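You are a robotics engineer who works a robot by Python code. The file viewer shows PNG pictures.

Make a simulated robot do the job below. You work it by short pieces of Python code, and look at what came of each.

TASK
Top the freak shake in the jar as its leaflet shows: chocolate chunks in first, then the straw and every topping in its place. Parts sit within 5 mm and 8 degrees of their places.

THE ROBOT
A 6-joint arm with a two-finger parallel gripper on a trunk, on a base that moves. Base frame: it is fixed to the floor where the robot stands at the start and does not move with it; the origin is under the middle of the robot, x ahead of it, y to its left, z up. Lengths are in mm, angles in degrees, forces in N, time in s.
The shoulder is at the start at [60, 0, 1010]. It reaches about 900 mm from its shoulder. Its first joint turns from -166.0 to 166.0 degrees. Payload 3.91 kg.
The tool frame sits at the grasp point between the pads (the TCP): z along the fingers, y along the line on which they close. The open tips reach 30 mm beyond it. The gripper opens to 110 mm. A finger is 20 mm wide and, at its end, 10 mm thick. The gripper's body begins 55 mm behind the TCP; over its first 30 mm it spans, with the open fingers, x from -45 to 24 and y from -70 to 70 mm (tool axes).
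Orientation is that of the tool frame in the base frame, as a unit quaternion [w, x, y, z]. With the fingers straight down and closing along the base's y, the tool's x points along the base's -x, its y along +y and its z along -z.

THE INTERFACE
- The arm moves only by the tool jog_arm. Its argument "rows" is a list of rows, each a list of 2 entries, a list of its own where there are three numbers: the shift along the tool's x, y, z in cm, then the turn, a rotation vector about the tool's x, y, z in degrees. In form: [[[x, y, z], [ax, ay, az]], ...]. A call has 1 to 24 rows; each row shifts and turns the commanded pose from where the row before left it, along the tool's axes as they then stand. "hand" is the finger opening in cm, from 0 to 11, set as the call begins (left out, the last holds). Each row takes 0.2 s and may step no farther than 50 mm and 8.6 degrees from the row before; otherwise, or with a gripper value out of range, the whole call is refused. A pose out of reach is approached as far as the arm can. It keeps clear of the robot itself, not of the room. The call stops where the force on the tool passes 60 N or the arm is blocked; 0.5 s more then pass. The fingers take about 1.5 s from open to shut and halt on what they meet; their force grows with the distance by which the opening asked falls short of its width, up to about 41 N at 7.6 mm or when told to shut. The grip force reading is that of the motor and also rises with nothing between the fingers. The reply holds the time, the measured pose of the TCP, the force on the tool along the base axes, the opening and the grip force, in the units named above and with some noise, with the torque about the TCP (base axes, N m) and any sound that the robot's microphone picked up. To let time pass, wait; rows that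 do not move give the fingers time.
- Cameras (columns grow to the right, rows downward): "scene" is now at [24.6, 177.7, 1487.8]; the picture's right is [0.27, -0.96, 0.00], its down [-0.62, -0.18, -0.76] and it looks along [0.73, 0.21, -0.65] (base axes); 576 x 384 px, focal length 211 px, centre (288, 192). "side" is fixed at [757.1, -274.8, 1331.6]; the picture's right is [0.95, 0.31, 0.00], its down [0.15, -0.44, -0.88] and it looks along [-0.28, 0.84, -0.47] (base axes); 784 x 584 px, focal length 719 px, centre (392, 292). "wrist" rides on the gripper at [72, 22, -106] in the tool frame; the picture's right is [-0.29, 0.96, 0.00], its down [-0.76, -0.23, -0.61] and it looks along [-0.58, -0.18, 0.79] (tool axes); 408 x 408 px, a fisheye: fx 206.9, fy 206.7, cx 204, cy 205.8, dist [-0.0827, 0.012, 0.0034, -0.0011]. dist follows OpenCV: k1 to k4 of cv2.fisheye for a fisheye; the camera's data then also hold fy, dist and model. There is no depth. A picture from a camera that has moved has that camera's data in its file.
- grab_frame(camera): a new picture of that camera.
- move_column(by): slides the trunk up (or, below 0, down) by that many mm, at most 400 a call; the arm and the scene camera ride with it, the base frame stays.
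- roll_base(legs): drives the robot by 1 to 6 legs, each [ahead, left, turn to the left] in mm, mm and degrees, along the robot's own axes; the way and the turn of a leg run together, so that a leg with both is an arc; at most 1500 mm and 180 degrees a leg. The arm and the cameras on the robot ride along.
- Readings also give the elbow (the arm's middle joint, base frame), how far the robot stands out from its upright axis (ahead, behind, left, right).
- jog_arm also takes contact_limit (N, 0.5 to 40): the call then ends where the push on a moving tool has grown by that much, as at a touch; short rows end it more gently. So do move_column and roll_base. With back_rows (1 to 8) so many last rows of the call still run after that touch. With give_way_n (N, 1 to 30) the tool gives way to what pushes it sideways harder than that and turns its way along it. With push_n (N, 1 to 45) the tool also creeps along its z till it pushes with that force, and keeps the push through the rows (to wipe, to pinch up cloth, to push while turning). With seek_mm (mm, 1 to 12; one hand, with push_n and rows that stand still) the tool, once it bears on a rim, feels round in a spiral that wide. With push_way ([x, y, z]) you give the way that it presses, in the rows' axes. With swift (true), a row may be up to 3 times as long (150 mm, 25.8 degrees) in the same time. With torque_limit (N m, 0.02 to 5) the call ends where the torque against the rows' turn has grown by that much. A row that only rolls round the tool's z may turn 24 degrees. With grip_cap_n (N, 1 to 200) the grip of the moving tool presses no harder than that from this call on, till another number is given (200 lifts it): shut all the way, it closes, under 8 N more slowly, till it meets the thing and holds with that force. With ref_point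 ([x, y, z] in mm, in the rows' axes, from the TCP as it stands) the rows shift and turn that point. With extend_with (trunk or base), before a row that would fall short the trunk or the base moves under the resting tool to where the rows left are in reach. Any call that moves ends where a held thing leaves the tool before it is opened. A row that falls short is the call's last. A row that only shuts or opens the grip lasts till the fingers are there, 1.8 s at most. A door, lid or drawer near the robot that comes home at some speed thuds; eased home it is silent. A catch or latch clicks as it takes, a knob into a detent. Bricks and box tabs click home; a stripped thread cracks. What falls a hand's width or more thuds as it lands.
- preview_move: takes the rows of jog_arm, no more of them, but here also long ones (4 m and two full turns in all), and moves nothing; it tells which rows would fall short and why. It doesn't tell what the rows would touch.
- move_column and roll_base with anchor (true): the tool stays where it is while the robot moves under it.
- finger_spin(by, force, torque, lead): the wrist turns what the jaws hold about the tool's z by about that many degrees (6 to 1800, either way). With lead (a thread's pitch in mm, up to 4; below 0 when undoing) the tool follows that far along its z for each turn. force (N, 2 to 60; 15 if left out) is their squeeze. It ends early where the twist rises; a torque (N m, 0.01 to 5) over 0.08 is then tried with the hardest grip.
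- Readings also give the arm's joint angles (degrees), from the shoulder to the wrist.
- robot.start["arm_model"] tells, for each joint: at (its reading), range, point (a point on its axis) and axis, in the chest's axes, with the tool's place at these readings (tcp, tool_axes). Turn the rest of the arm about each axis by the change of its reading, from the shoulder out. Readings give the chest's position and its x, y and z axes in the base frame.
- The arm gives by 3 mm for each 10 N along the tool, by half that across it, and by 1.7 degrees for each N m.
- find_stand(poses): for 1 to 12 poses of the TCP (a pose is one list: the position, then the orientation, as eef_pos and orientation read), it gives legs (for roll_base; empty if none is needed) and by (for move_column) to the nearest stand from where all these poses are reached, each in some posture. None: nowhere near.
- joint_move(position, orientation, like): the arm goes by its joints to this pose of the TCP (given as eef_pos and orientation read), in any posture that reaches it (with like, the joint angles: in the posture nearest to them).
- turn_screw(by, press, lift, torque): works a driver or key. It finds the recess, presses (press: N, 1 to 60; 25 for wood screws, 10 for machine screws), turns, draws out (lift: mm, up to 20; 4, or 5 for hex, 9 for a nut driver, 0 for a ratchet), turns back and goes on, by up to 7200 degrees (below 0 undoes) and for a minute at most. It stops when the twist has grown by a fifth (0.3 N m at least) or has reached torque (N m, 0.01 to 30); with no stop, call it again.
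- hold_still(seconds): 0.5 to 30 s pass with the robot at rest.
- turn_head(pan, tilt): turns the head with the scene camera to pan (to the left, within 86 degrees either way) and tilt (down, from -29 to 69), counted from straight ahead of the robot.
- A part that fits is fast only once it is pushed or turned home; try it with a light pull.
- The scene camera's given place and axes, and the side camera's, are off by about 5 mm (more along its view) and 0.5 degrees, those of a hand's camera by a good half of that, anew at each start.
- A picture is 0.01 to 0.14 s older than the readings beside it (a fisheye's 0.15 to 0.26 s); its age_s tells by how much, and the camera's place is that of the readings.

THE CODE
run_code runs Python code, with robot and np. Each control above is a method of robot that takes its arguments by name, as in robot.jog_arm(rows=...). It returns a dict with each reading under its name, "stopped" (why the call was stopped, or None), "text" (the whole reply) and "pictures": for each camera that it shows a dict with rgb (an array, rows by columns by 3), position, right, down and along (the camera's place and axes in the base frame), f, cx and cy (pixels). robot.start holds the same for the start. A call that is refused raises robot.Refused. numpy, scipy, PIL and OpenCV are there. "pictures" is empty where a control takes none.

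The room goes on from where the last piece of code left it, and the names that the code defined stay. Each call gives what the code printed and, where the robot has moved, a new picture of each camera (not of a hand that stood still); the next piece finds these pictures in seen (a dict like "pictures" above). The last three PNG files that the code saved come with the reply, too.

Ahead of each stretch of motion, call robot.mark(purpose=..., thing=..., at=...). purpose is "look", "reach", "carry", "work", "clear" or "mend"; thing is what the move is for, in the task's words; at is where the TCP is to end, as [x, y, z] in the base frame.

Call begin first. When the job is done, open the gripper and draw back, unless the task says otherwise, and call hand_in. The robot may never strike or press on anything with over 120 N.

Request:
begin()

```text
The code runs in /workdir/runs/start0.
clock: 0.0
eef_pos: [356.2, 163.5, 1080.1]
orientation: [0.0, 0.0, 1.0, 0.0]
force: [0.4, 0.1, -0.5]
wrist_torque: [-0.02, 0.01, -0.04]
grip_width: 110.2
grasp_force: 0.0
joint angles: [-28.8, 6.7, 0.0, 93.5, 0.0, 79.8, 28.8]
elbow: [72.7, 7.2, 1374.8]
trunk travel left (down, up): [-450.0, 140.0]
robot x, y, heading: [2.1, 1.5, -0.1]
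stands out: [409.0, 296.0, 296.0, 296.0]
chest position: [0.6, 0.2, 1010.0]
chest axes: [[1.0, 0.0, -0.0002], [0.0, 1.0, -0.0007], [0.0002, 0.0007, 1.0]]
head pan, tilt: [15.8, 40.2]
at 0 s; pictures: scene, wrist, side
```

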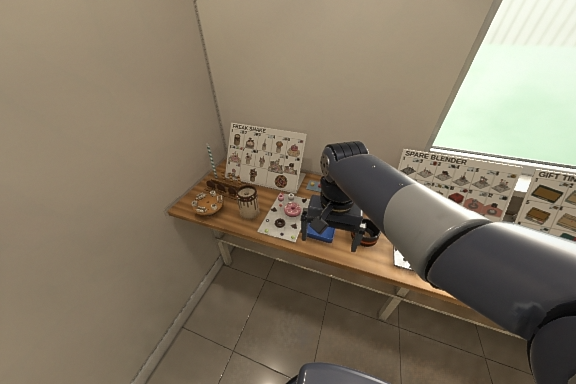

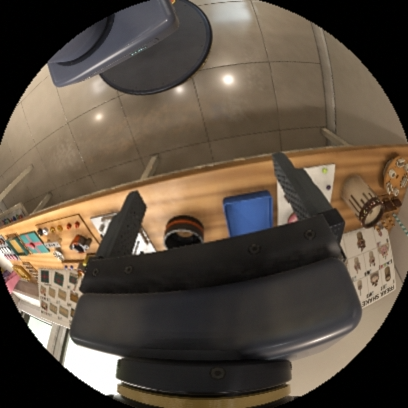

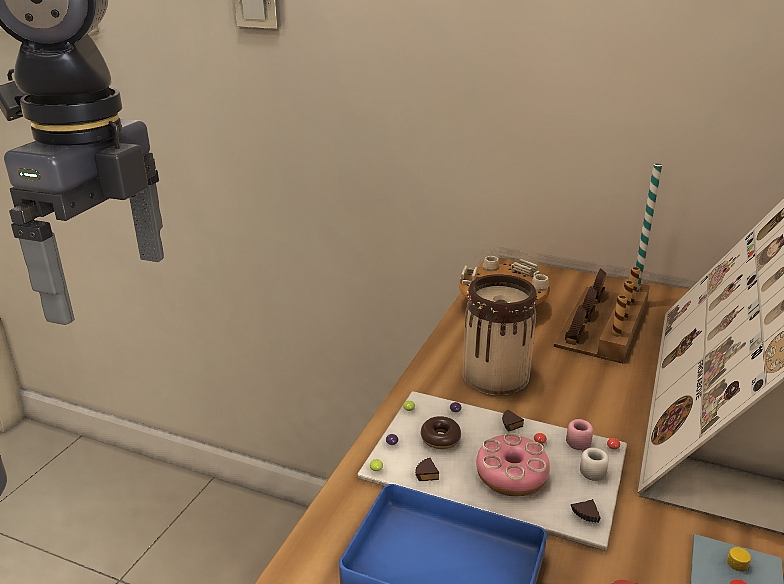

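```python
from PIL import Image
import cv2, os
print(os.getcwd())
print(robot.start.keys())
for k,v in robot.start.items():
    if k not in('pictures','text'): print(k,v)
P=robot.start['pictures']
for k,v in P.items():
    print(k,{a:b for a,b in v.items() if a!='rgb'})
def crop(rgb,box,s,name):
    im=Image.fromarray(rgb).crop(box); im=im.resize((im.width*s,im.height*s),Image.BICUBIC); im.save(name)
crop(P['scene']['rgb'],(180,110,340,250),7,'a.png')
crop(P['side']['rgb'],(340,150,784,584),3,'b.png')
```

```text
/workdir/runs/start0
dict_keys(['stopped', 'text', 'clock', 'eef_pos', 'orientation', 'force', 'wrist_torque', 'grip_width', 'grasp_force', 'joint angles', 'elbow', 'trunk travel left (down, up)', 'robot x, y, heading', 'stands out', 'chest position', 'chest axes', 'head pan, tilt', 'pictures', 'arm_model'])
stopped None
clock 0.0
eef_pos [356.2, 163.5, 1080.1]
orientation [0.0, 0.0, 1.0, 0.0]
force [0.4, 0.1, -0.5]
wrist_torque [-0.02, 0.01, -0.04]
grip_width 110.2
grasp_force 0.0
joint angles [-28.8, 6.7, 0.0, 93.5, 0.0, 79.8, 28.8]
elbow [72.7, 7.2, 1374.8]
trunk travel left (down, up) [-450.0, 140.0]
robot x, y, heading [2.1, 1.5, -0.1]
stands out [409.0, 296.0, 296.0, 296.0]
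chest position [0.6, 0.2, 1010.0]
chest axes [[1.0, 0.0, -0.0002], [0.0, 1.0, -0.0007], [0.0002, 0.0007, 1.0]]
head pan, tilt [15.8, 40.2]
arm_model {'at': [-28.83, 6.65, 0.0, 93.55, 0.0, 79.8, 28.83], 'range': [[-164.0, 164.0], [-84.0, 118.0], [0.0, 0.0], [2.0, 152.0], [-164.0, 164.0], [-115.0, 115.0], [-172.0, 172.0]], 'point': [[59.8, -0.6, -165.5], [59.8, -0.7, 0.2], [70.9, 5.3, 108.6], [70.6, 5.0, 365.2], [158.6, 53.5, 316.7], [355.6, 162.0, 276.3], [355.6, 162.0, 206.3]], 'axis': [[0.0002, 0.0007, -1.0], [-0.4823, 0.876, 0.0005], [0.0, 0.0, 0.0], [-0.4823, 0.876, 0.0005], [0.8622, 0.4748, -0.1766], [-0.4823, 0.876, 0.0005], [0.0002, 0.0007, -1.0]], 'slides': [False, False, False, False, False, False, False], 'tcp': [355.7, 162.1, 71.3], 'tool_axes': [[-1.0, 0.0, -0.0002], [0.0, 1.0, 0.0007], [0.0002, 0.0007, -1.0]]}
scene {'position': array([  24.6,  177.7, 1487.8]), 'right': array([ 2.717e-01, -9.624e-01,  6.000e-04]), 'down': array([-0.6214, -0.1759, -0.7635]), 'along': array([ 0.7349,  0.207 , -0.6458]), 'f': 210.8, 'cx': 288.0, 'cy': 192.0, 'age_s': 0.043}
wrist {'position': array([ 284.4,  187.2, 1187.3]), 'right': array([2.899e-01, 9.571e-01, 4.000e-04]), 'down': array([ 0.7601, -0.2305,  0.6076]), 'along': array([ 0.5816, -0.1758, -0.7943]), 'f': 206.9, 'cx': 204.0, 'cy': 205.8, 'fy': 206.7, 'dist': array([-0.0827,  0.012 ,  0.0034, -0.0011]), 'model': 'fisheye', 'age_s': 0.18}
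side {'position': array([ 757.1, -274.8, 1331.6]), 'right': array([0.9495, 0.3136, 0.    ]), 'down': array([ 0.1468, -0.4444, -0.8837]), 'along': array([-0.2772,  0.8391, -0.468 ]), 'f': 719.1, 'cx': 392.0, 'cy': 292.0, 'age_s': 0.035}
at 0 s; pictures: a.png, b.png
```

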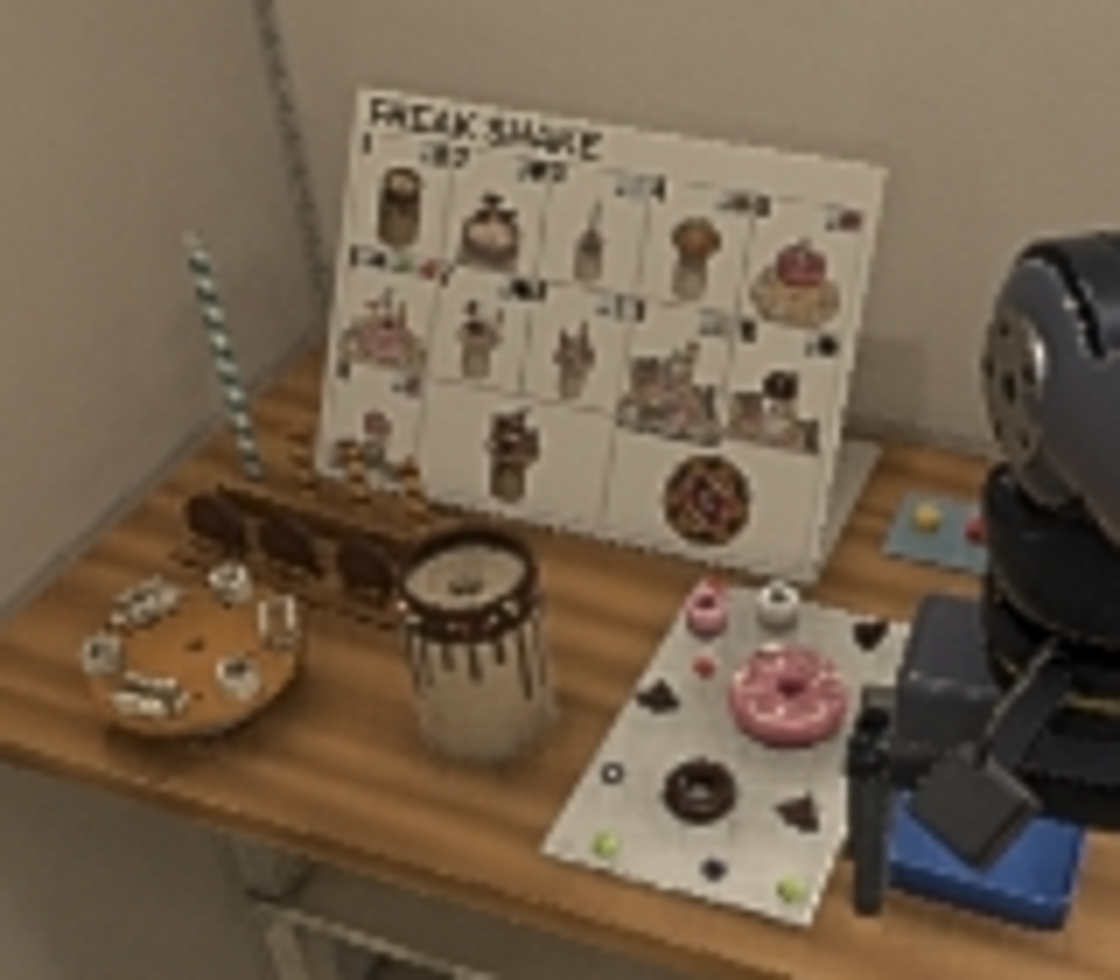

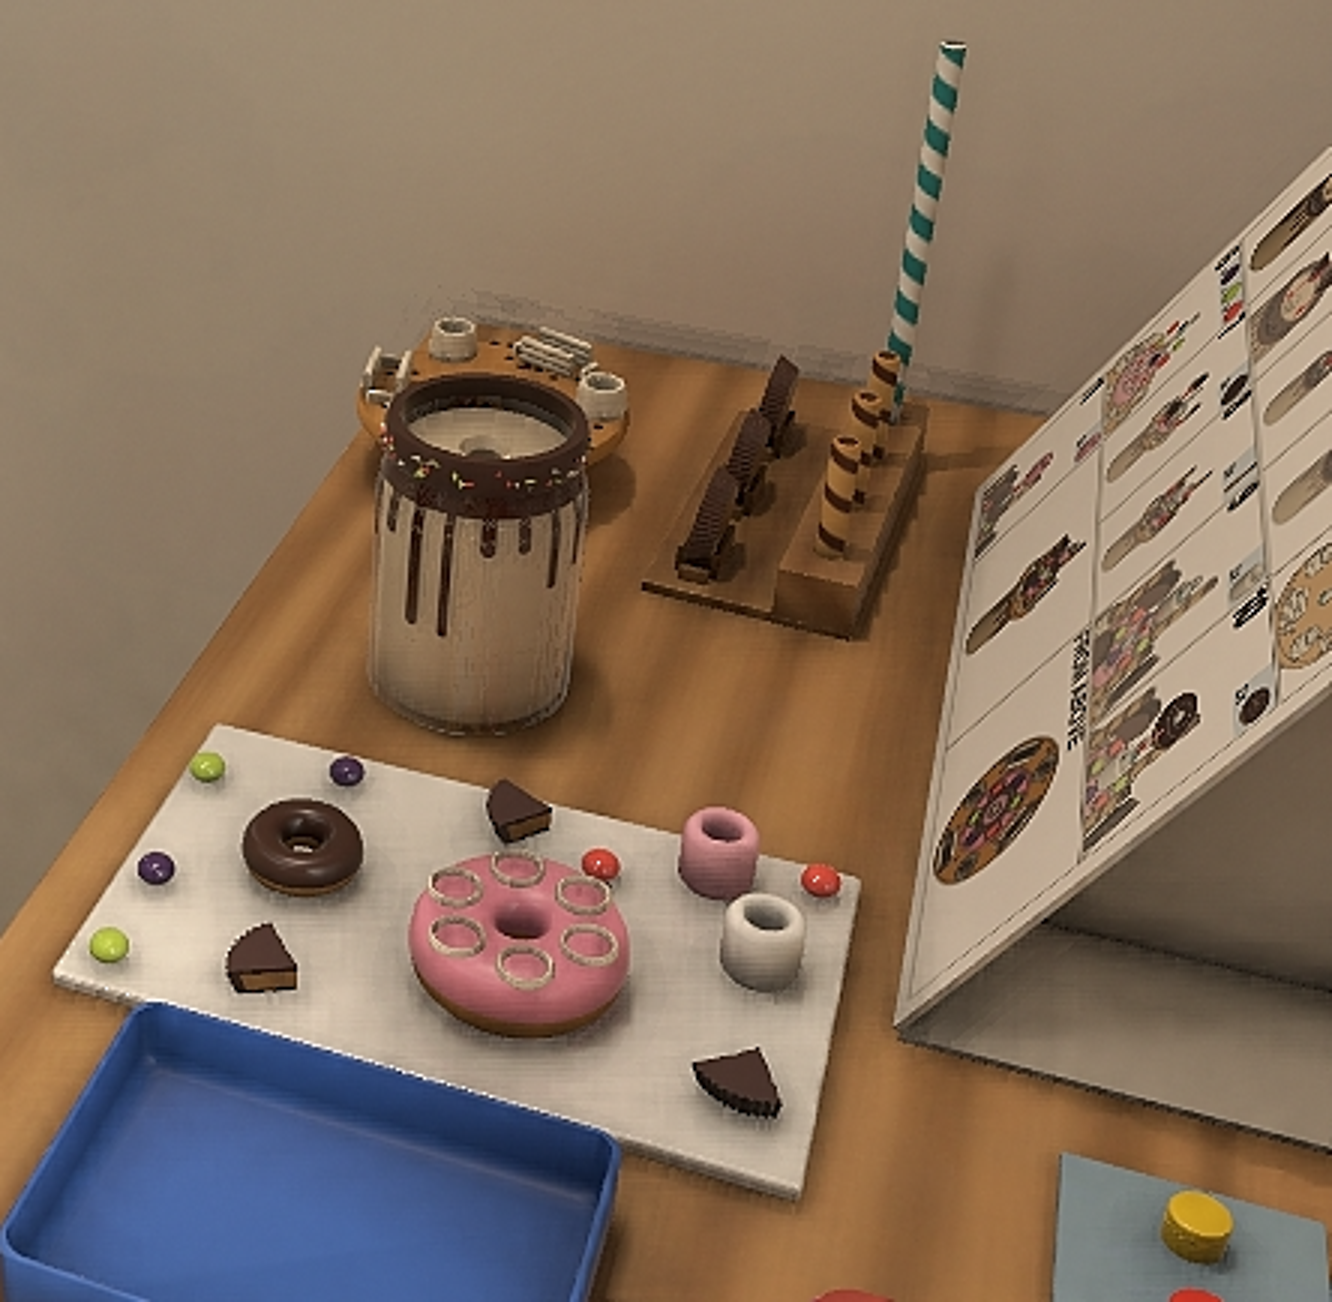

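```python
import numpy as np
from scipy.spatial.transform import Rotation as Rot
np.set_printoptions(precision=2,suppress=True,linewidth=160)
def ray(c,u,v):
    if c.get('model')=='fisheye':
        p=cv2.fisheye.undistortPoints(np.array([[[u,v]]],float),np.array([[c['f'],0,c['cx']],[0,c['fy'],c['cy']],[0,0,1.]]),np.array(c['dist'],float))[0,0]
        x,y=p
    else:
        x=(u-c['cx'])/c['f']; y=(v-c['cy'])/c['f']
    d=x*np.array(c['right'])+y*np.array(c['down'])+np.array(c['along'])
    return np.array(c['position'],float),d/np.linalg.norm(d)
def proj(c,P):
    P=np.atleast_2d(np.array(P,float))-np.array(c['position'])
    X=P@np.array(c['right']);Y=P@np.array(c['down']);Z=P@np.array(c['along'])
    if c.get('model')=='fisheye':
        r=np.hypot(X,Y)+1e-9; th=np.arctan2(r,Z); k=c['dist']
        td=th*(1+k[0]*th**2+k[1]*th**4+k[2]*th**6+k[3]*th**8)
        return np.stack([c['cx']+c['f']*td*X/r,c['cy']+c['fy']*td*Y/r],1)
    return np.stack([c['cx']+c['f']*X/Z,c['cy']+c['f']*Y/Z],1)
def onz(c,u,v,z):
    o,d=ray(c,u,v); return o+d*(z-o[2])/d[2]
def tri(*obs):
    A=np.zeros((3,3));b=np.zeros(3);R=[ray(*o) for o in obs]
    for o,d in R:
        M=np.eye(3)-np.outer(d,d);A+=M;b+=M@o
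    p=np.linalg.solve(A,b)
    return p,[round(float(np.linalg.norm(np.cross(p-o,d))),1) for o,d in R]
def grab(cam,n=1):
    L=[]
    for i in range(n):
        r=robot.grab_frame(camera=cam); c=r['pictures'][cam]; L.append(c['rgb'].astype(np.float32))
    c=dict(c); c['rgb']=np.clip(np.mean(L,0)+.5,0,255).astype(np.uint8); c['f32']=np.mean(L,0); return c
sc0=grab('scene',8); sd0=grab('side',8); wr0=grab('wrist',4)
print(sc0['position'],sd0['position'],wr0['position'])
def S(u,v): return (sc0,180+u/7-.5,110+v/7-.5)
def D(u,v): return (sd0,340+u/3-.5,150+v/3-.5)
for n,a,b in [('straw top',(192,237),(953,45)),('jar top',(468,572),(487,420)),('pink donut',(790,683),(520,912)),('choc donut',(700,783),(303,828)),('green1',(606,845),(207,767)),('green2',(791,890),(109,945)),('white marsh',(778,594),(765,915)),('pink marsh',(706,600),(720,825)),('tray c1',(543,850),(218,724)),('tray c2',(810,922),(55,972)),('leaf BR',(815,582),(897,1028)),('leaf BL',(317,470),(977,490)),('yellow',(927,513),(1198,1212))]:
    print(n,*tri(S(*a),D(*b)))
```

```text
[  24.6  177.7 1487.8] [ 757.1 -274.8 1331.6] [ 284.4  187.2 1187.3]
straw top [ 806.86  802.23 1009.82] [2.7, 2.7]
jar top [637.08 533.83 909.91] [1.4, 1.4]
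pink donut [692.21 344.02 813.46] [2.3, 2.3]
choc donut [602.43 377.48 803.63] [1.9, 1.9]
green1 [550.62 420.54 790.37] [2.3, 2.3]
green2 [548.37 304.81 790.81] [2.2, 2.2]
white marsh [776.99 374.81 810.91] [3.4, 3.4]
pink marsh [756.45 421.17 811.79] [3.2, 3.2]
tray c1 [543.04 459.33 783.04] [1.3, 1.3]
tray c2 [532.72 289.33 786.46] [2.0, 2.0]
leaf BR [827.21 360.18 784.38] [3.2, 3.2]
leaf BL [856.2  782.59 782.14] [2.6, 2.6]
yellow [919.21 295.   793.14] [3.5, 3.5]
at 0 s; pictures: none, as the robot has not moved
```

```python
print(tri(S(360,90),D(1332,150)))
BL=np.array([856.2,782.6,782.1]);BR=np.array([827.2,360.2,784.4])
u=(BR-BL);W=np.linalg.norm(u);u/=W;u[2]=0
n=np.array([-u[1],u[0],0]);print(W,u,n)
# tilt from scene top corners
from scipy.optimize import least_squares
def f(x):
    v=n*np.sin(x[0])+np.array([0,0,1])*np.cos(x[0])
    a=proj(sc0,[BL+v*x[1],BR+v*x[1]])
    return (a-np.array([S(360,90)[1:],S(886,170)[1:]])).ravel()
r=least_squares(f,[0.5,300]);print(np.degrees(r.x[0]),r.x[1],r.fun)
tl,H=r.x
v=n*np.sin(tl)+np.array([0,0,1])*np.cos(tl)
LEAF=(BL,u,v,W,H)
def rect(c,s=3,box=None,L=None):
    BL,u,v,W,H=L or LEAF
    x0,y0,x1,y1=box or (-10,-10,W+10,H+10)
    X,Y=np.meshgrid(np.arange(x0,x1,1/s),np.arange(y0,y1,1/s))
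    Pw=BL+X[...,None]*u+(H-Y)[...,None]*v
    q=proj(c,Pw.reshape(-1,3)).reshape(X.shape+(2,)).astype(np.float32)
    return cv2.remap(c['rgb'],q[...,0],q[...,1],cv2.INTER_CUBIC)
Image.fromarray(rect(sd0)).save('a.png');Image.fromarray(rect(sc0)).save('b.png');Image.fromarray(rect(wr0)).save('c.png')
```

```text
(array([ 976.48,  752.25, 1022.35]), [31.4, 31.4])
423.40057864863627 [-0.07 -1.    0.  ] [ 1.   -0.07  0.  ]
29.144652093911347 298.60189670408425 [-0.38  0.16  0.81 -0.04]
at 0 s; pictures: a.png, b.png, c.png
```

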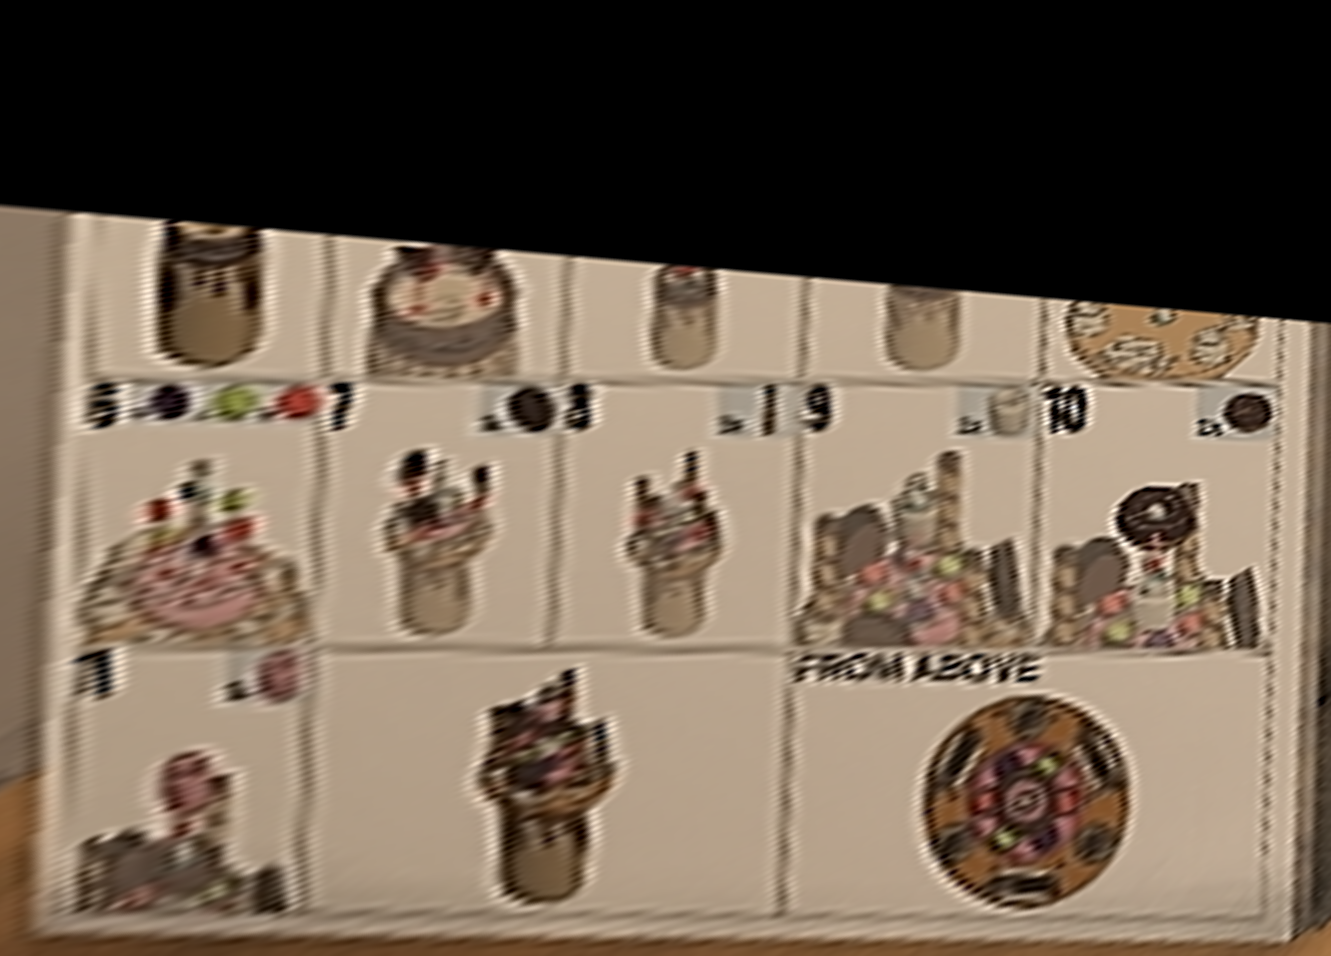

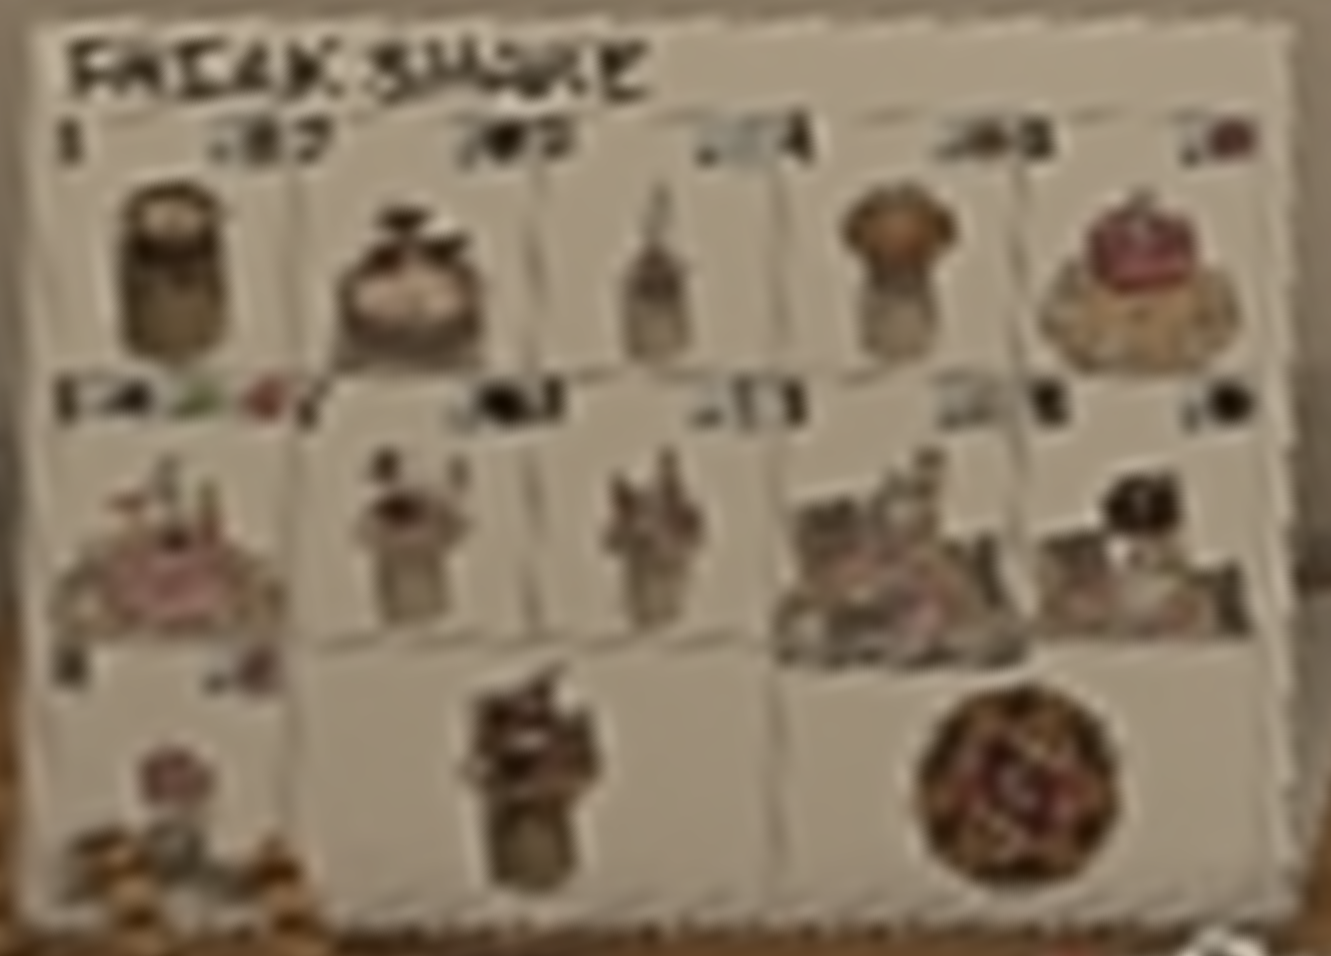

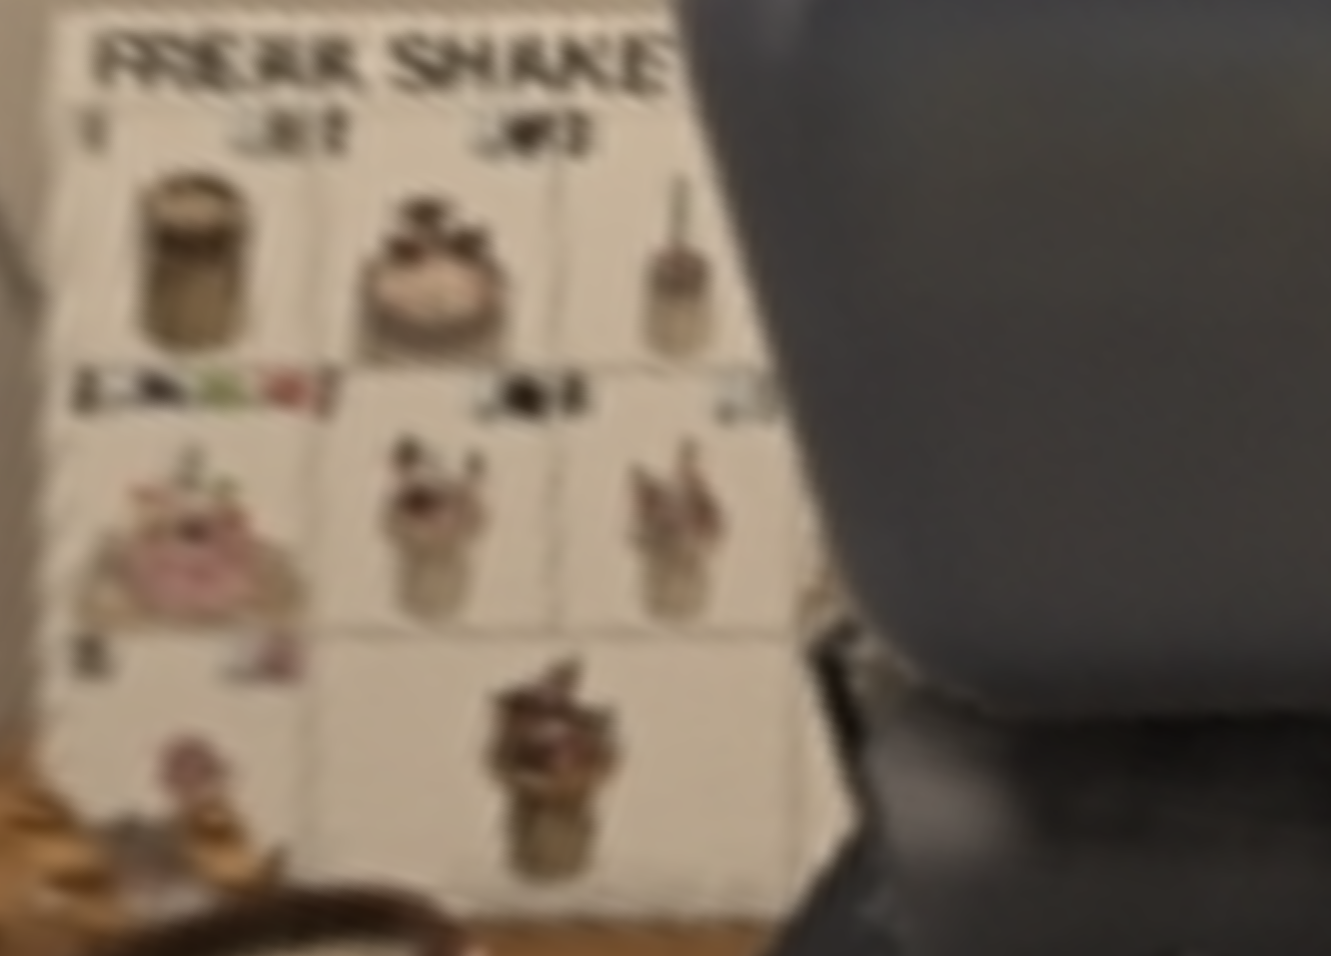

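```python
def show(c,box,s,name,pts=None,lines=None,grid=None,gamma=1.0):
    from PIL import ImageDraw
    rgb=c['rgb']
    if gamma!=1: rgb=(255*(rgb/255.)**gamma).astype(np.uint8)
    x0,y0,x1,y1=[int(round(b)) for b in box]
    im=Image.fromarray(rgb).crop((x0,y0,x1,y1)); im=im.resize((im.width*s,im.height*s),Image.BICUBIC)
    d=ImageDraw.Draw(im)
    T=lambda q:((q[0]-x0+.5)*s,(q[1]-y0+.5)*s)
    if grid:
        for x in range((x0//grid+1)*grid,x1,grid):
            X=T((x,0))[0]; d.line([(X,0),(X,8)],fill=(255,255,0)); d.text((X+2,8),str(x),fill=(255,255,0))
        for y in range((y0//grid+1)*grid,y1,grid):
            Y=T((0,y))[1]; d.line([(0,Y),(8,Y)],fill=(255,255,0)); d.text((10,Y-4),str(y),fill=(255,255,0))
    if pts is not None:
        for q in proj(c,pts):
            X,Y=T(q); d.line([(X-5,Y),(X+5,Y)],fill=(0,255,255)); d.line([(X,Y-5),(X,Y+5)],fill=(0,255,255))
    for L in lines or []:
        d.line([T(q) for q in proj(c,L)],fill=(0,255,0))
    if name: im.save(name)
    return im
def circ(p,r,n=48,R=None):
    a=np.linspace(0,2*np.pi,n+1); q=np.stack([r*np.cos(a),r*np.sin(a),0*a],1)
    return np.array(p,float)+(q if R is None else q@R.T)
for u_,v_ in [(167,210),(300,253),(450,303)]: print('edge',onz(sc0,u_,v_,780))
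for u_,v_ in [(222,262),(180,325),(145,378)]: print('wall floor',onz(sc0,u_,v_,0))
print('side tbl',onz(sd0,260,582,780),onz(sd0,480,255,780),onz(sd0,690,285,780))
print('side wall',onz(sd0,25,417,0),onz(sd0,300,505,0))
show(sc0,(120,100,400,384),4,'a.png',grid=20)
show(sd0,(440,150,680,400),5,'b.png',grid=20,gamma=0.8)
show(sd0,(350,380,640,560),5,'c.png',grid=20,gamma=0.8)
for i in range(4):
    r=robot.grab_frame(camera='wrist'); print(r['text'][:200],r['pictures']['wrist']['position'])
```

```text
edge [547.87 918.4  780.  ]
edge [490.54 260.44 780.  ]
edge [ 441.22 -244.82  780.  ]
wall floor [758.12 921.85   0.  ]
wall floor [293.24 954.81   0.  ]
wall floor [ 27.19 972.     0.  ]
side tbl [494.61 128.22 780.  ] [537.05 900.57 780.  ] [895.   893.94 780.  ]
side wall [-820.11 1014.36    0.  ] [108.97 942.92   0.  ]
taken [ 284.4  187.2 1187.3]
taken [ 284.4  187.2 1187.3]
taken [ 284.4  187.2 1187.3]
taken [ 284.4  187.2 1187.3]
at 0 s; pictures: a.png, b.png, c.png
```

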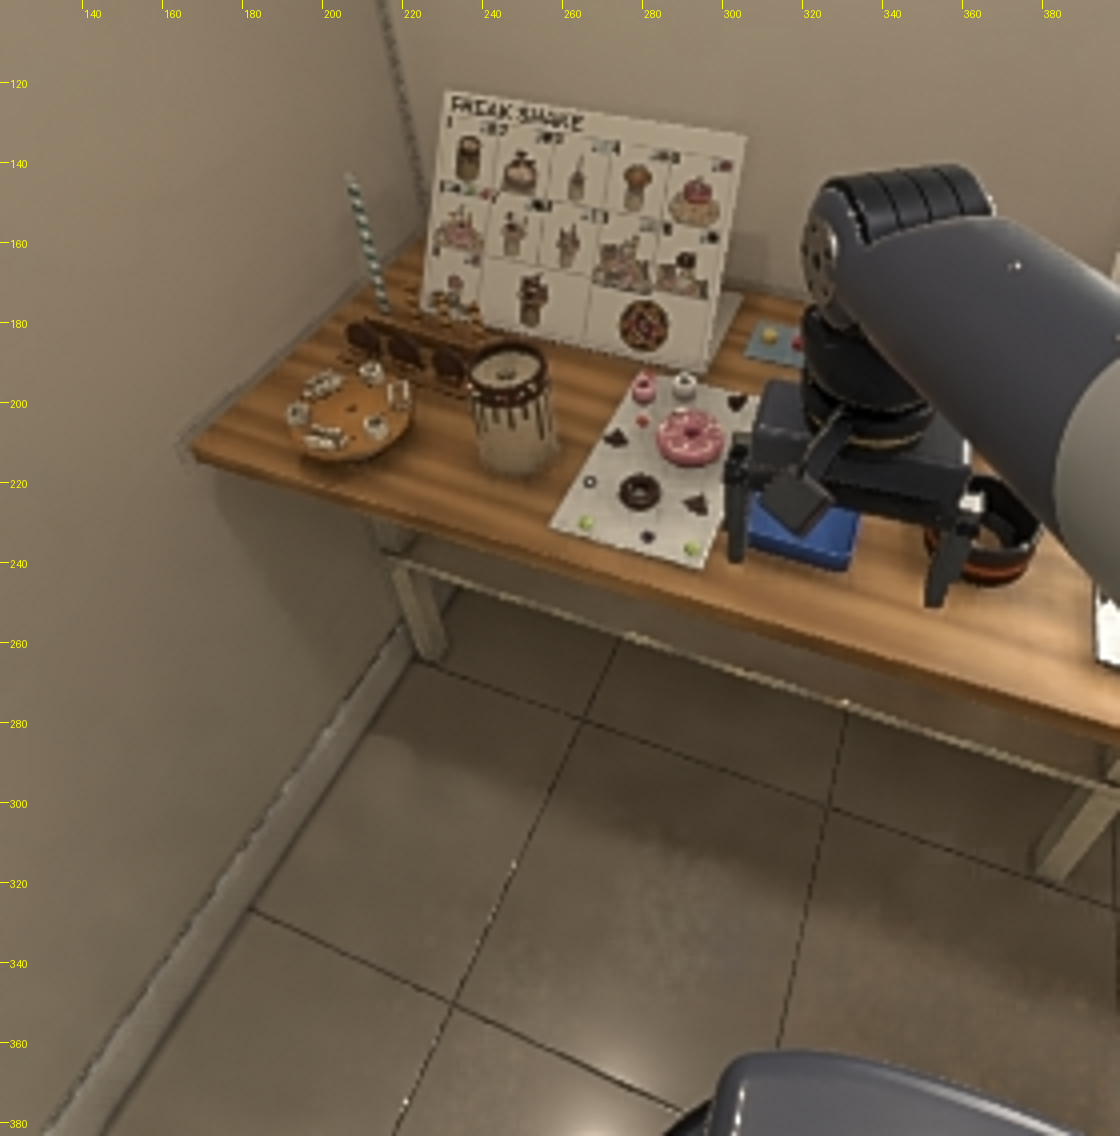

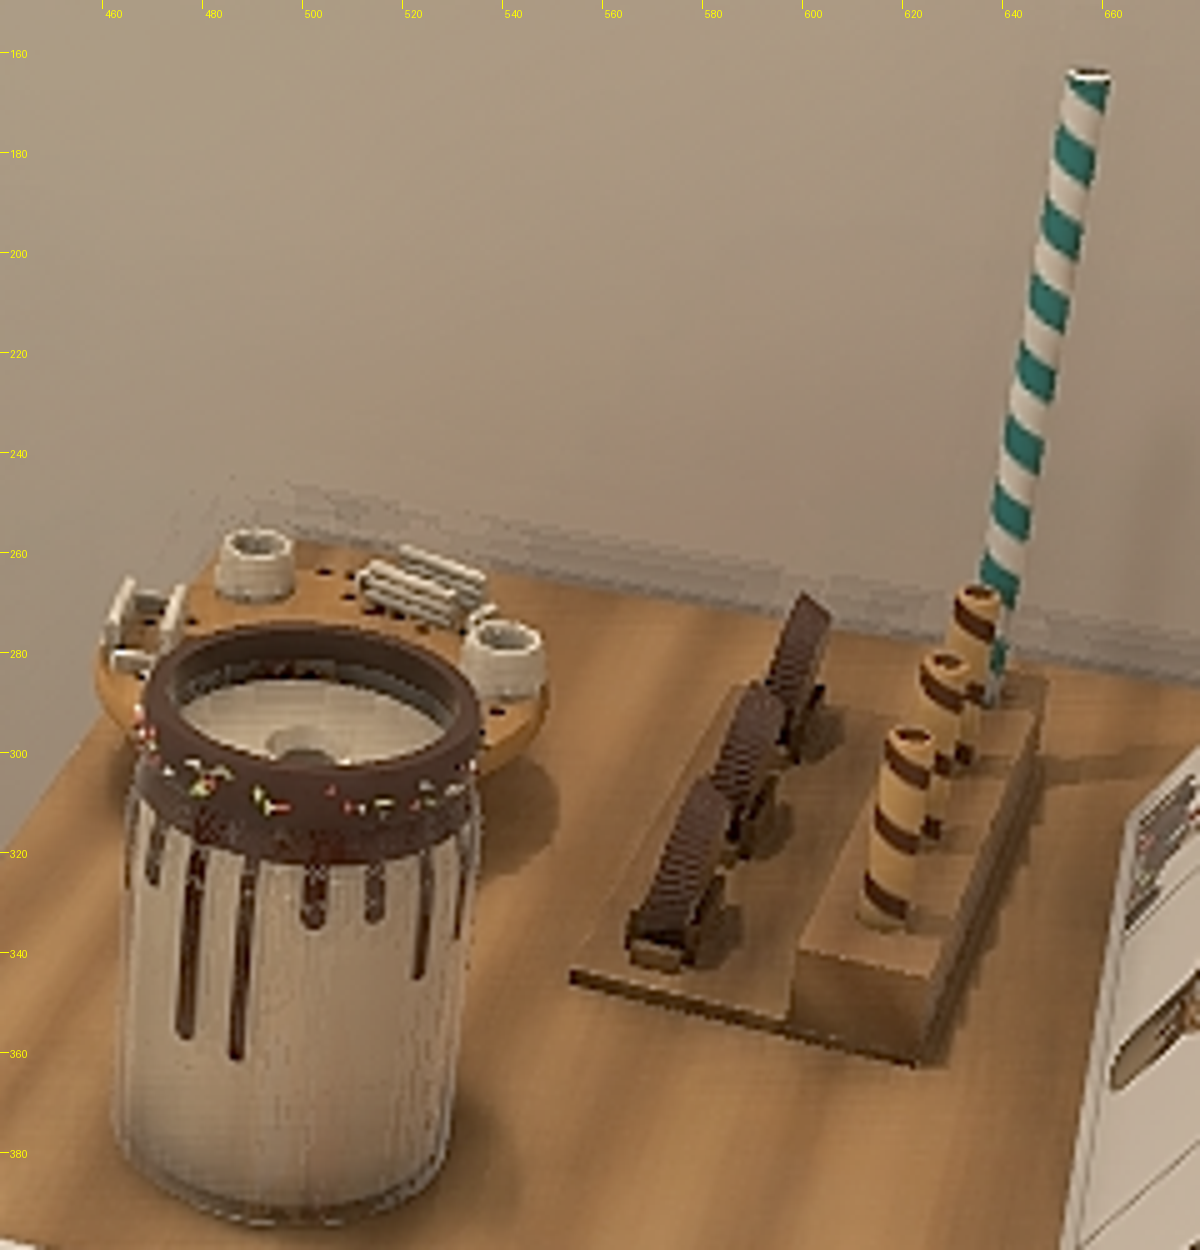

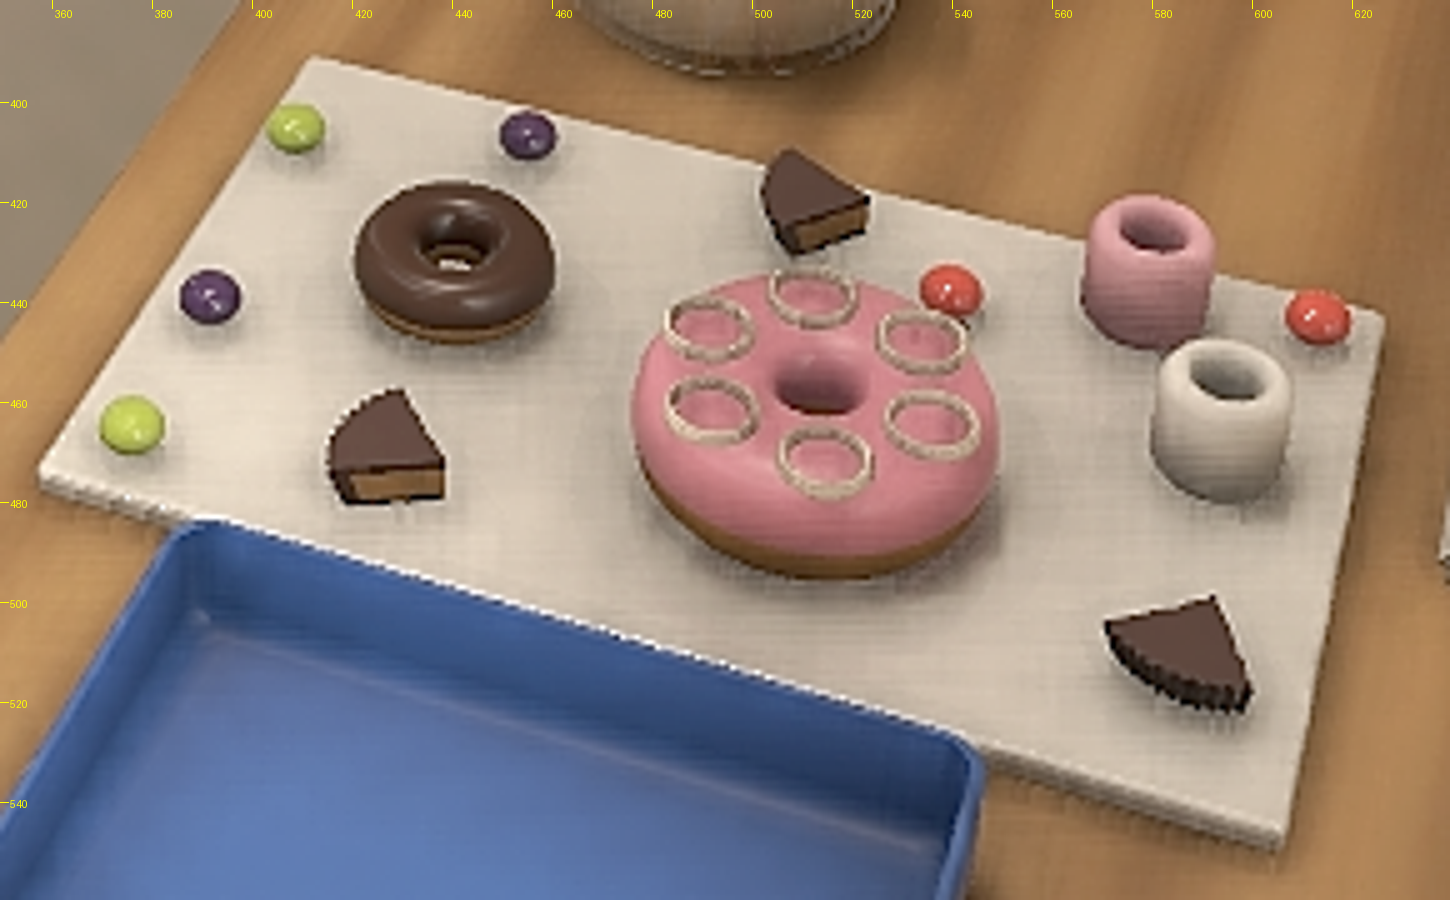

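```python
AM=robot.start['arm_model']
JA=np.array(AM['at']);JR=np.array(AM['range']);JP=np.array(AM['point']);JX=np.array(AM['axis'])
T0=np.array(AM['tcp']);R0=np.array(AM['tool_axes']).T
IDX=[0,1,3,4,5,6]
def fk(q,allp=False):
    R=np.eye(3);t=np.zeros(3);pts=[]
    for i in IDX:
        pts.append(R@JP[i]+t)
        Ri=Rot.from_rotvec(JX[i]/np.linalg.norm(JX[i])*np.radians(q[i]-JA[i])).as_matrix()
        t=R@(JP[i]-Ri@JP[i])+t;R=R@Ri
    return (R@T0+t,R@R0,pts) if allp else (R@T0+t,R@R0)
def ik(p,R,chest,q0=None):
    q0=np.array(JA if q0 is None else q0,float)
    def f(x):
        q=q0.copy();q[IDX]=x;a,b=fk(q)
        return np.r_[a+chest-p,200*Rot.from_matrix(b.T@R).as_rotvec()]
    r=least_squares(f,np.clip(q0[IDX],JR[IDX,0]+.01,JR[IDX,1]-.01),bounds=(JR[IDX,0],JR[IDX,1]))
    q=q0.copy();q[IDX]=r.x;return q,round(float(np.linalg.norm(r.fun)),1)
RD=np.diag([-1.,1,-1])
def ori(yaw=0,tilt=0):
    # yaw about base z; tilt>0 raises the camera side (camera looks more straight down), tilt<0 points the fingers away from the camera side
    return Rot.from_euler('z',yaw,degrees=True).as_matrix()@RD@Rot.from_euler('y',-tilt,degrees=True).as_matrix()
print(ori(0,30))
for ch in [(150,520,1010),(180,540,1010)]:
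    ch=np.array(ch,float);print(ch)
    for nme,p,R in [('straw',(807,802,1020),ori()),('straw up',(807,802,1070),ori()),('straw-20',(807,802,1020),ori(20,-20)),('chunk',(785,300,815),ori()),('green',(548,305,815),ori()),('jar',(637,534,930),ori()),('jarhi',(637,534,1170),ori()),('jar35',(637,534,1040),ori(0,35)),('jar35y',(637,534,1040),ori(90,35)),('marsh35',(777,375,825),ori(0,35)),('marsh35y',(777,375,825),ori(90,35)),('wafer',(800,760,870),ori()),('cookie',(570,740,805),ori(0,-90)@Rot.from_euler('z',90,degrees=True).as_matrix())]:
        print(nme,*ik(np.array(p,float),R,ch))
```

```text
[[-0.87  0.    0.5 ]
 [ 0.    1.    0.  ]
 [-0.5   0.   -0.87]]
[ 150.  520. 1010.]
straw [-25.34  68.53   0.     7.26  -0.03 104.24  25.33] 0.0
straw up [-25.34  67.03   0.     2.    -0.03 109.14  25.33] 9.4
straw-20 [-24.78  71.99   0.     2.79   1.97 115.     5.64] 45.7
chunk [ 20.87  66.22   0.    47.83  -0.05  65.95 -20.85] 0.0
green [ 32.36  41.26   0.   100.81  -0.07  37.92 -32.31] 0.0
jar [-1.98 30.5   0.   91.63 -0.05 57.88  2.01] 0.0
jarhi [-2.   19.03  0.   64.02 -0.04 96.97  2.  ] 0.0
jar35 [ -2.75   7.37   0.   107.23  -3.18  30.48   4.97] 0.0
jar35y [  13.53   26.16    0.     83.66   34.31   81.27 -112.28] 0.0
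marsh35 [ 17.8   51.52   0.    85.75  48.5   13.49 -62.47] 0.0
marsh35y [  24.79   70.27    0.     44.56   31.62   82.76 -123.84] 0.0
wafer [-22.19  65.7    0.    38.68  -0.03  75.65  22.2 ] 0.0
cookie [-19.9   78.93   0.    57.31  29.41 115.   109.61] 62.8
[ 180.  540. 1010.]
straw [-24.86  56.76   0.    29.84  -0.03  93.43  24.86] 0.0
straw up [-24.86  57.45   0.    20.05  -0.03 102.53  24.86] 0.0
straw-20 [-24.35  67.63   0.    11.27   1.72 115.     4.98] 26.1
chunk [ 23.7   63.1    0.    54.34  -0.05  62.55 -23.68] 0.0
green [ 37.24  40.07   0.   103.42  -0.07  36.49 -37.19] 0.0
jar [ 0.75 26.65  0.   97.62 -0.05 55.74 -0.72] 0.0
jarhi [ 0.73 14.16  0.   69.97 -0.04 95.88 -0.73] 0.0
jar35 [  1.05   2.63   0.   112.     1.12  30.39  -1.86] 0.0
jar35y [  17.18   22.8     0.     88.39   33.55   82.05 -115.91] 0.0
marsh35 [ 21.4   49.5    0.    90.43  60.37  13.89 -77.46] 0.0
marsh35y [  27.7    67.4     0.     50.7    30.88   81.31 -127.8 ] 0.0
wafer [-21.51  59.44   0.    51.16  -0.04  69.43  21.52] 0.0
cookie [-19.49  77.99   0.    62.7   26.65 115.   106.38] 47.5
at 0 s; pictures: none, as the robot has not moved
```

```python
robot.mark(purpose='reach',thing='freak shake jar and toppings',at=[526,693,1080])
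r=robot.roll_base(legs=[[170,528,0]])
print(r['text'])
for k,v in r['pictures'].items(): print(k,{a:b for a,b in v.items() if a!='rgb'})
last=r
```

```text
clock: 3.2
eef_pos: [515.1, 702.4, 1080.7]
orientation: [0.0, -0.01, 1.0, -0.001]
force: [0.3, -0.2, 0.6]
wrist_torque: [-0.03, 0.0, 0.0]
grip_width: 110.2
grasp_force: 0.1
joint angles: [-28.8, 6.6, 0.0, 93.6, 0.0, 79.8, 28.8]
elbow: [231.3, 538.9, 1375.9]
trunk travel left (down, up): [-450.0, 140.0]
robot x, y, heading: [164.6, 531.9, 1.4]
stands out: [408.0, 296.0, 296.0, 296.0]
chest position: [162.6, 532.1, 1009.8]
chest axes: [[0.9998, 0.0216, -0.0001], [-0.0216, 0.9998, -0.0005], [0.0001, 0.0005, 1.0]]
head pan, tilt: [15.8, 40.2]
at 3 s; pictures: scene, wrist, side
```

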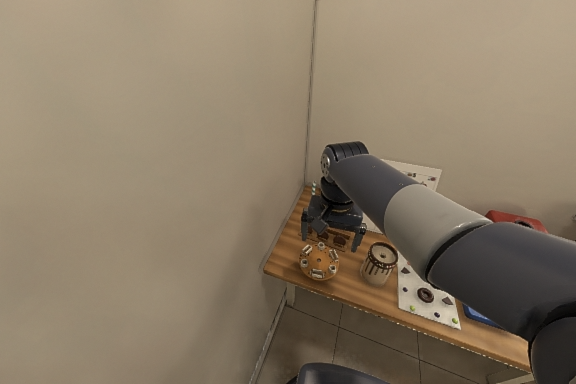

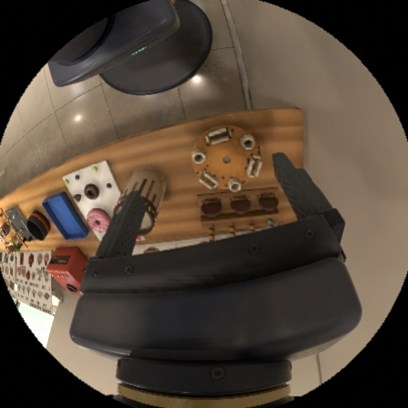

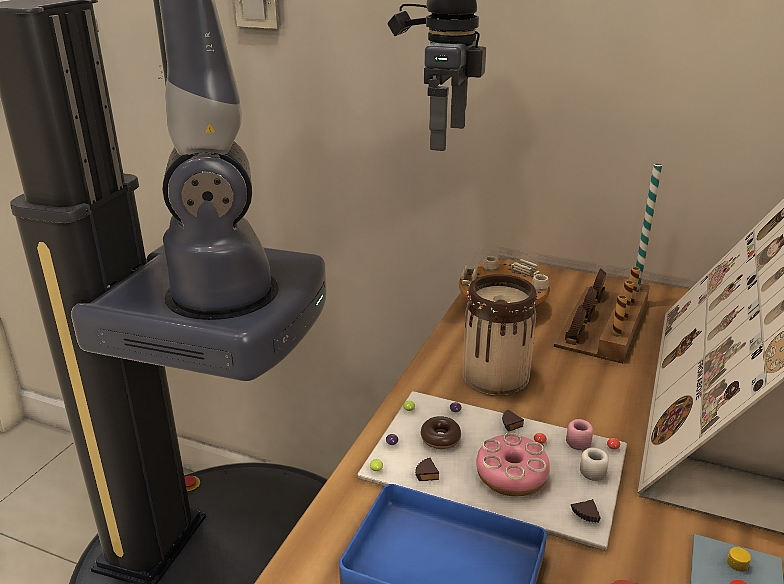

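```python
print({k:v for k,v in seen['wrist'].items() if k!='rgb'})
sc1=grab('scene',6); wr1=grab('wrist',6); sd1=grab('side',6)
print({k:v for k,v in wr1.items() if k not in('rgb','f32')})
print({k:v for k,v in sc1.items() if k not in('rgb','f32')})
r=robot.grab_frame(camera='wrist');print(r.keys())
def q2R(q): return Rot.from_quat([q[1],q[2],q[3],q[0]]).as_matrix()
def camR(c): return np.array([c['right'],c['down'],c['along']]).T
for rr,c in [(robot.start,wr0),(last,wr1)]:
    R=q2R(rr['orientation']);print(R.T@(c['position']-rr['eef_pos']));print(np.round(R.T@camR(c),4).tolist())
    p,Rf=fk(np.array(rr['joint angles']));C=np.array(rr['chest axes']).T
    p=C@p+rr['chest position'];Rf=C@Rf;print(p,rr['eef_pos'],Rf.T@(c['position']-p))
show(wr1,(180,110,300,250),8,'a.png',grid=10,gamma=0.8)
show(wr1,(50,145,180,255),8,'b.png',grid=10,gamma=0.8)
show(sc1,(290,220,470,335),7,'c.png',grid=10,gamma=0.8)
```

```text
{'position': array([ 440.7,  722.7, 1187.7]), 'right': array([ 0.27,  0.96, -0.  ]), 'down': array([ 0.77, -0.21,  0.61]), 'along': array([ 0.58, -0.17, -0.79]), 'f': 206.9, 'cx': 204.0, 'cy': 205.8, 'fy': 206.7, 'dist': array([-0.08,  0.01,  0.  , -0.  ]), 'model': 'fisheye', 'age_s': 0.189}
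{'position': array([ 440.7,  722.7, 1187.7]), 'right': array([ 0.27,  0.96, -0.  ]), 'down': array([ 0.77, -0.21,  0.61]), 'along': array([ 0.58, -0.17, -0.79]), 'f': 206.9, 'cx': 204.0, 'cy': 205.8, 'fy': 206.7, 'dist': array([-0.08,  0.01,  0.  , -0.  ]), 'model': 'fisheye', 'age_s': 0.189}
{'position': array([ 182.9,  709.4, 1487.9]), 'right': array([ 0.29, -0.96,  0.  ]), 'down': array([-0.62, -0.19, -0.76]), 'along': array([ 0.73,  0.22, -0.65]), 'f': 210.8, 'cx': 288.0, 'cy': 192.0, 'age_s': 0.019}
dict_keys(['stopped', 'text', 'taken', 'pictures'])
[  71.8   23.7 -107.2]
[[-0.2899, -0.7601, -0.5816], [0.9571, -0.2305, -0.1758], [-0.0004, -0.6076, 0.7943]]
[ 356.68  162.35 1081.1 ] [356.2, 163.5, 1080.1] [  72.28   24.85 -106.2 ]
[  73.98   21.57 -107.04]
[[-0.2894, -0.761, -0.5807], [0.9572, -0.2295, -0.1763], [0.0009, -0.6069, 0.7948]]
[ 514.55  701.57 1080.99] [515.1, 702.4, 1080.7] [  73.37   22.74 -106.71]
at 3 s; pictures: a.png, b.png, c.png
```

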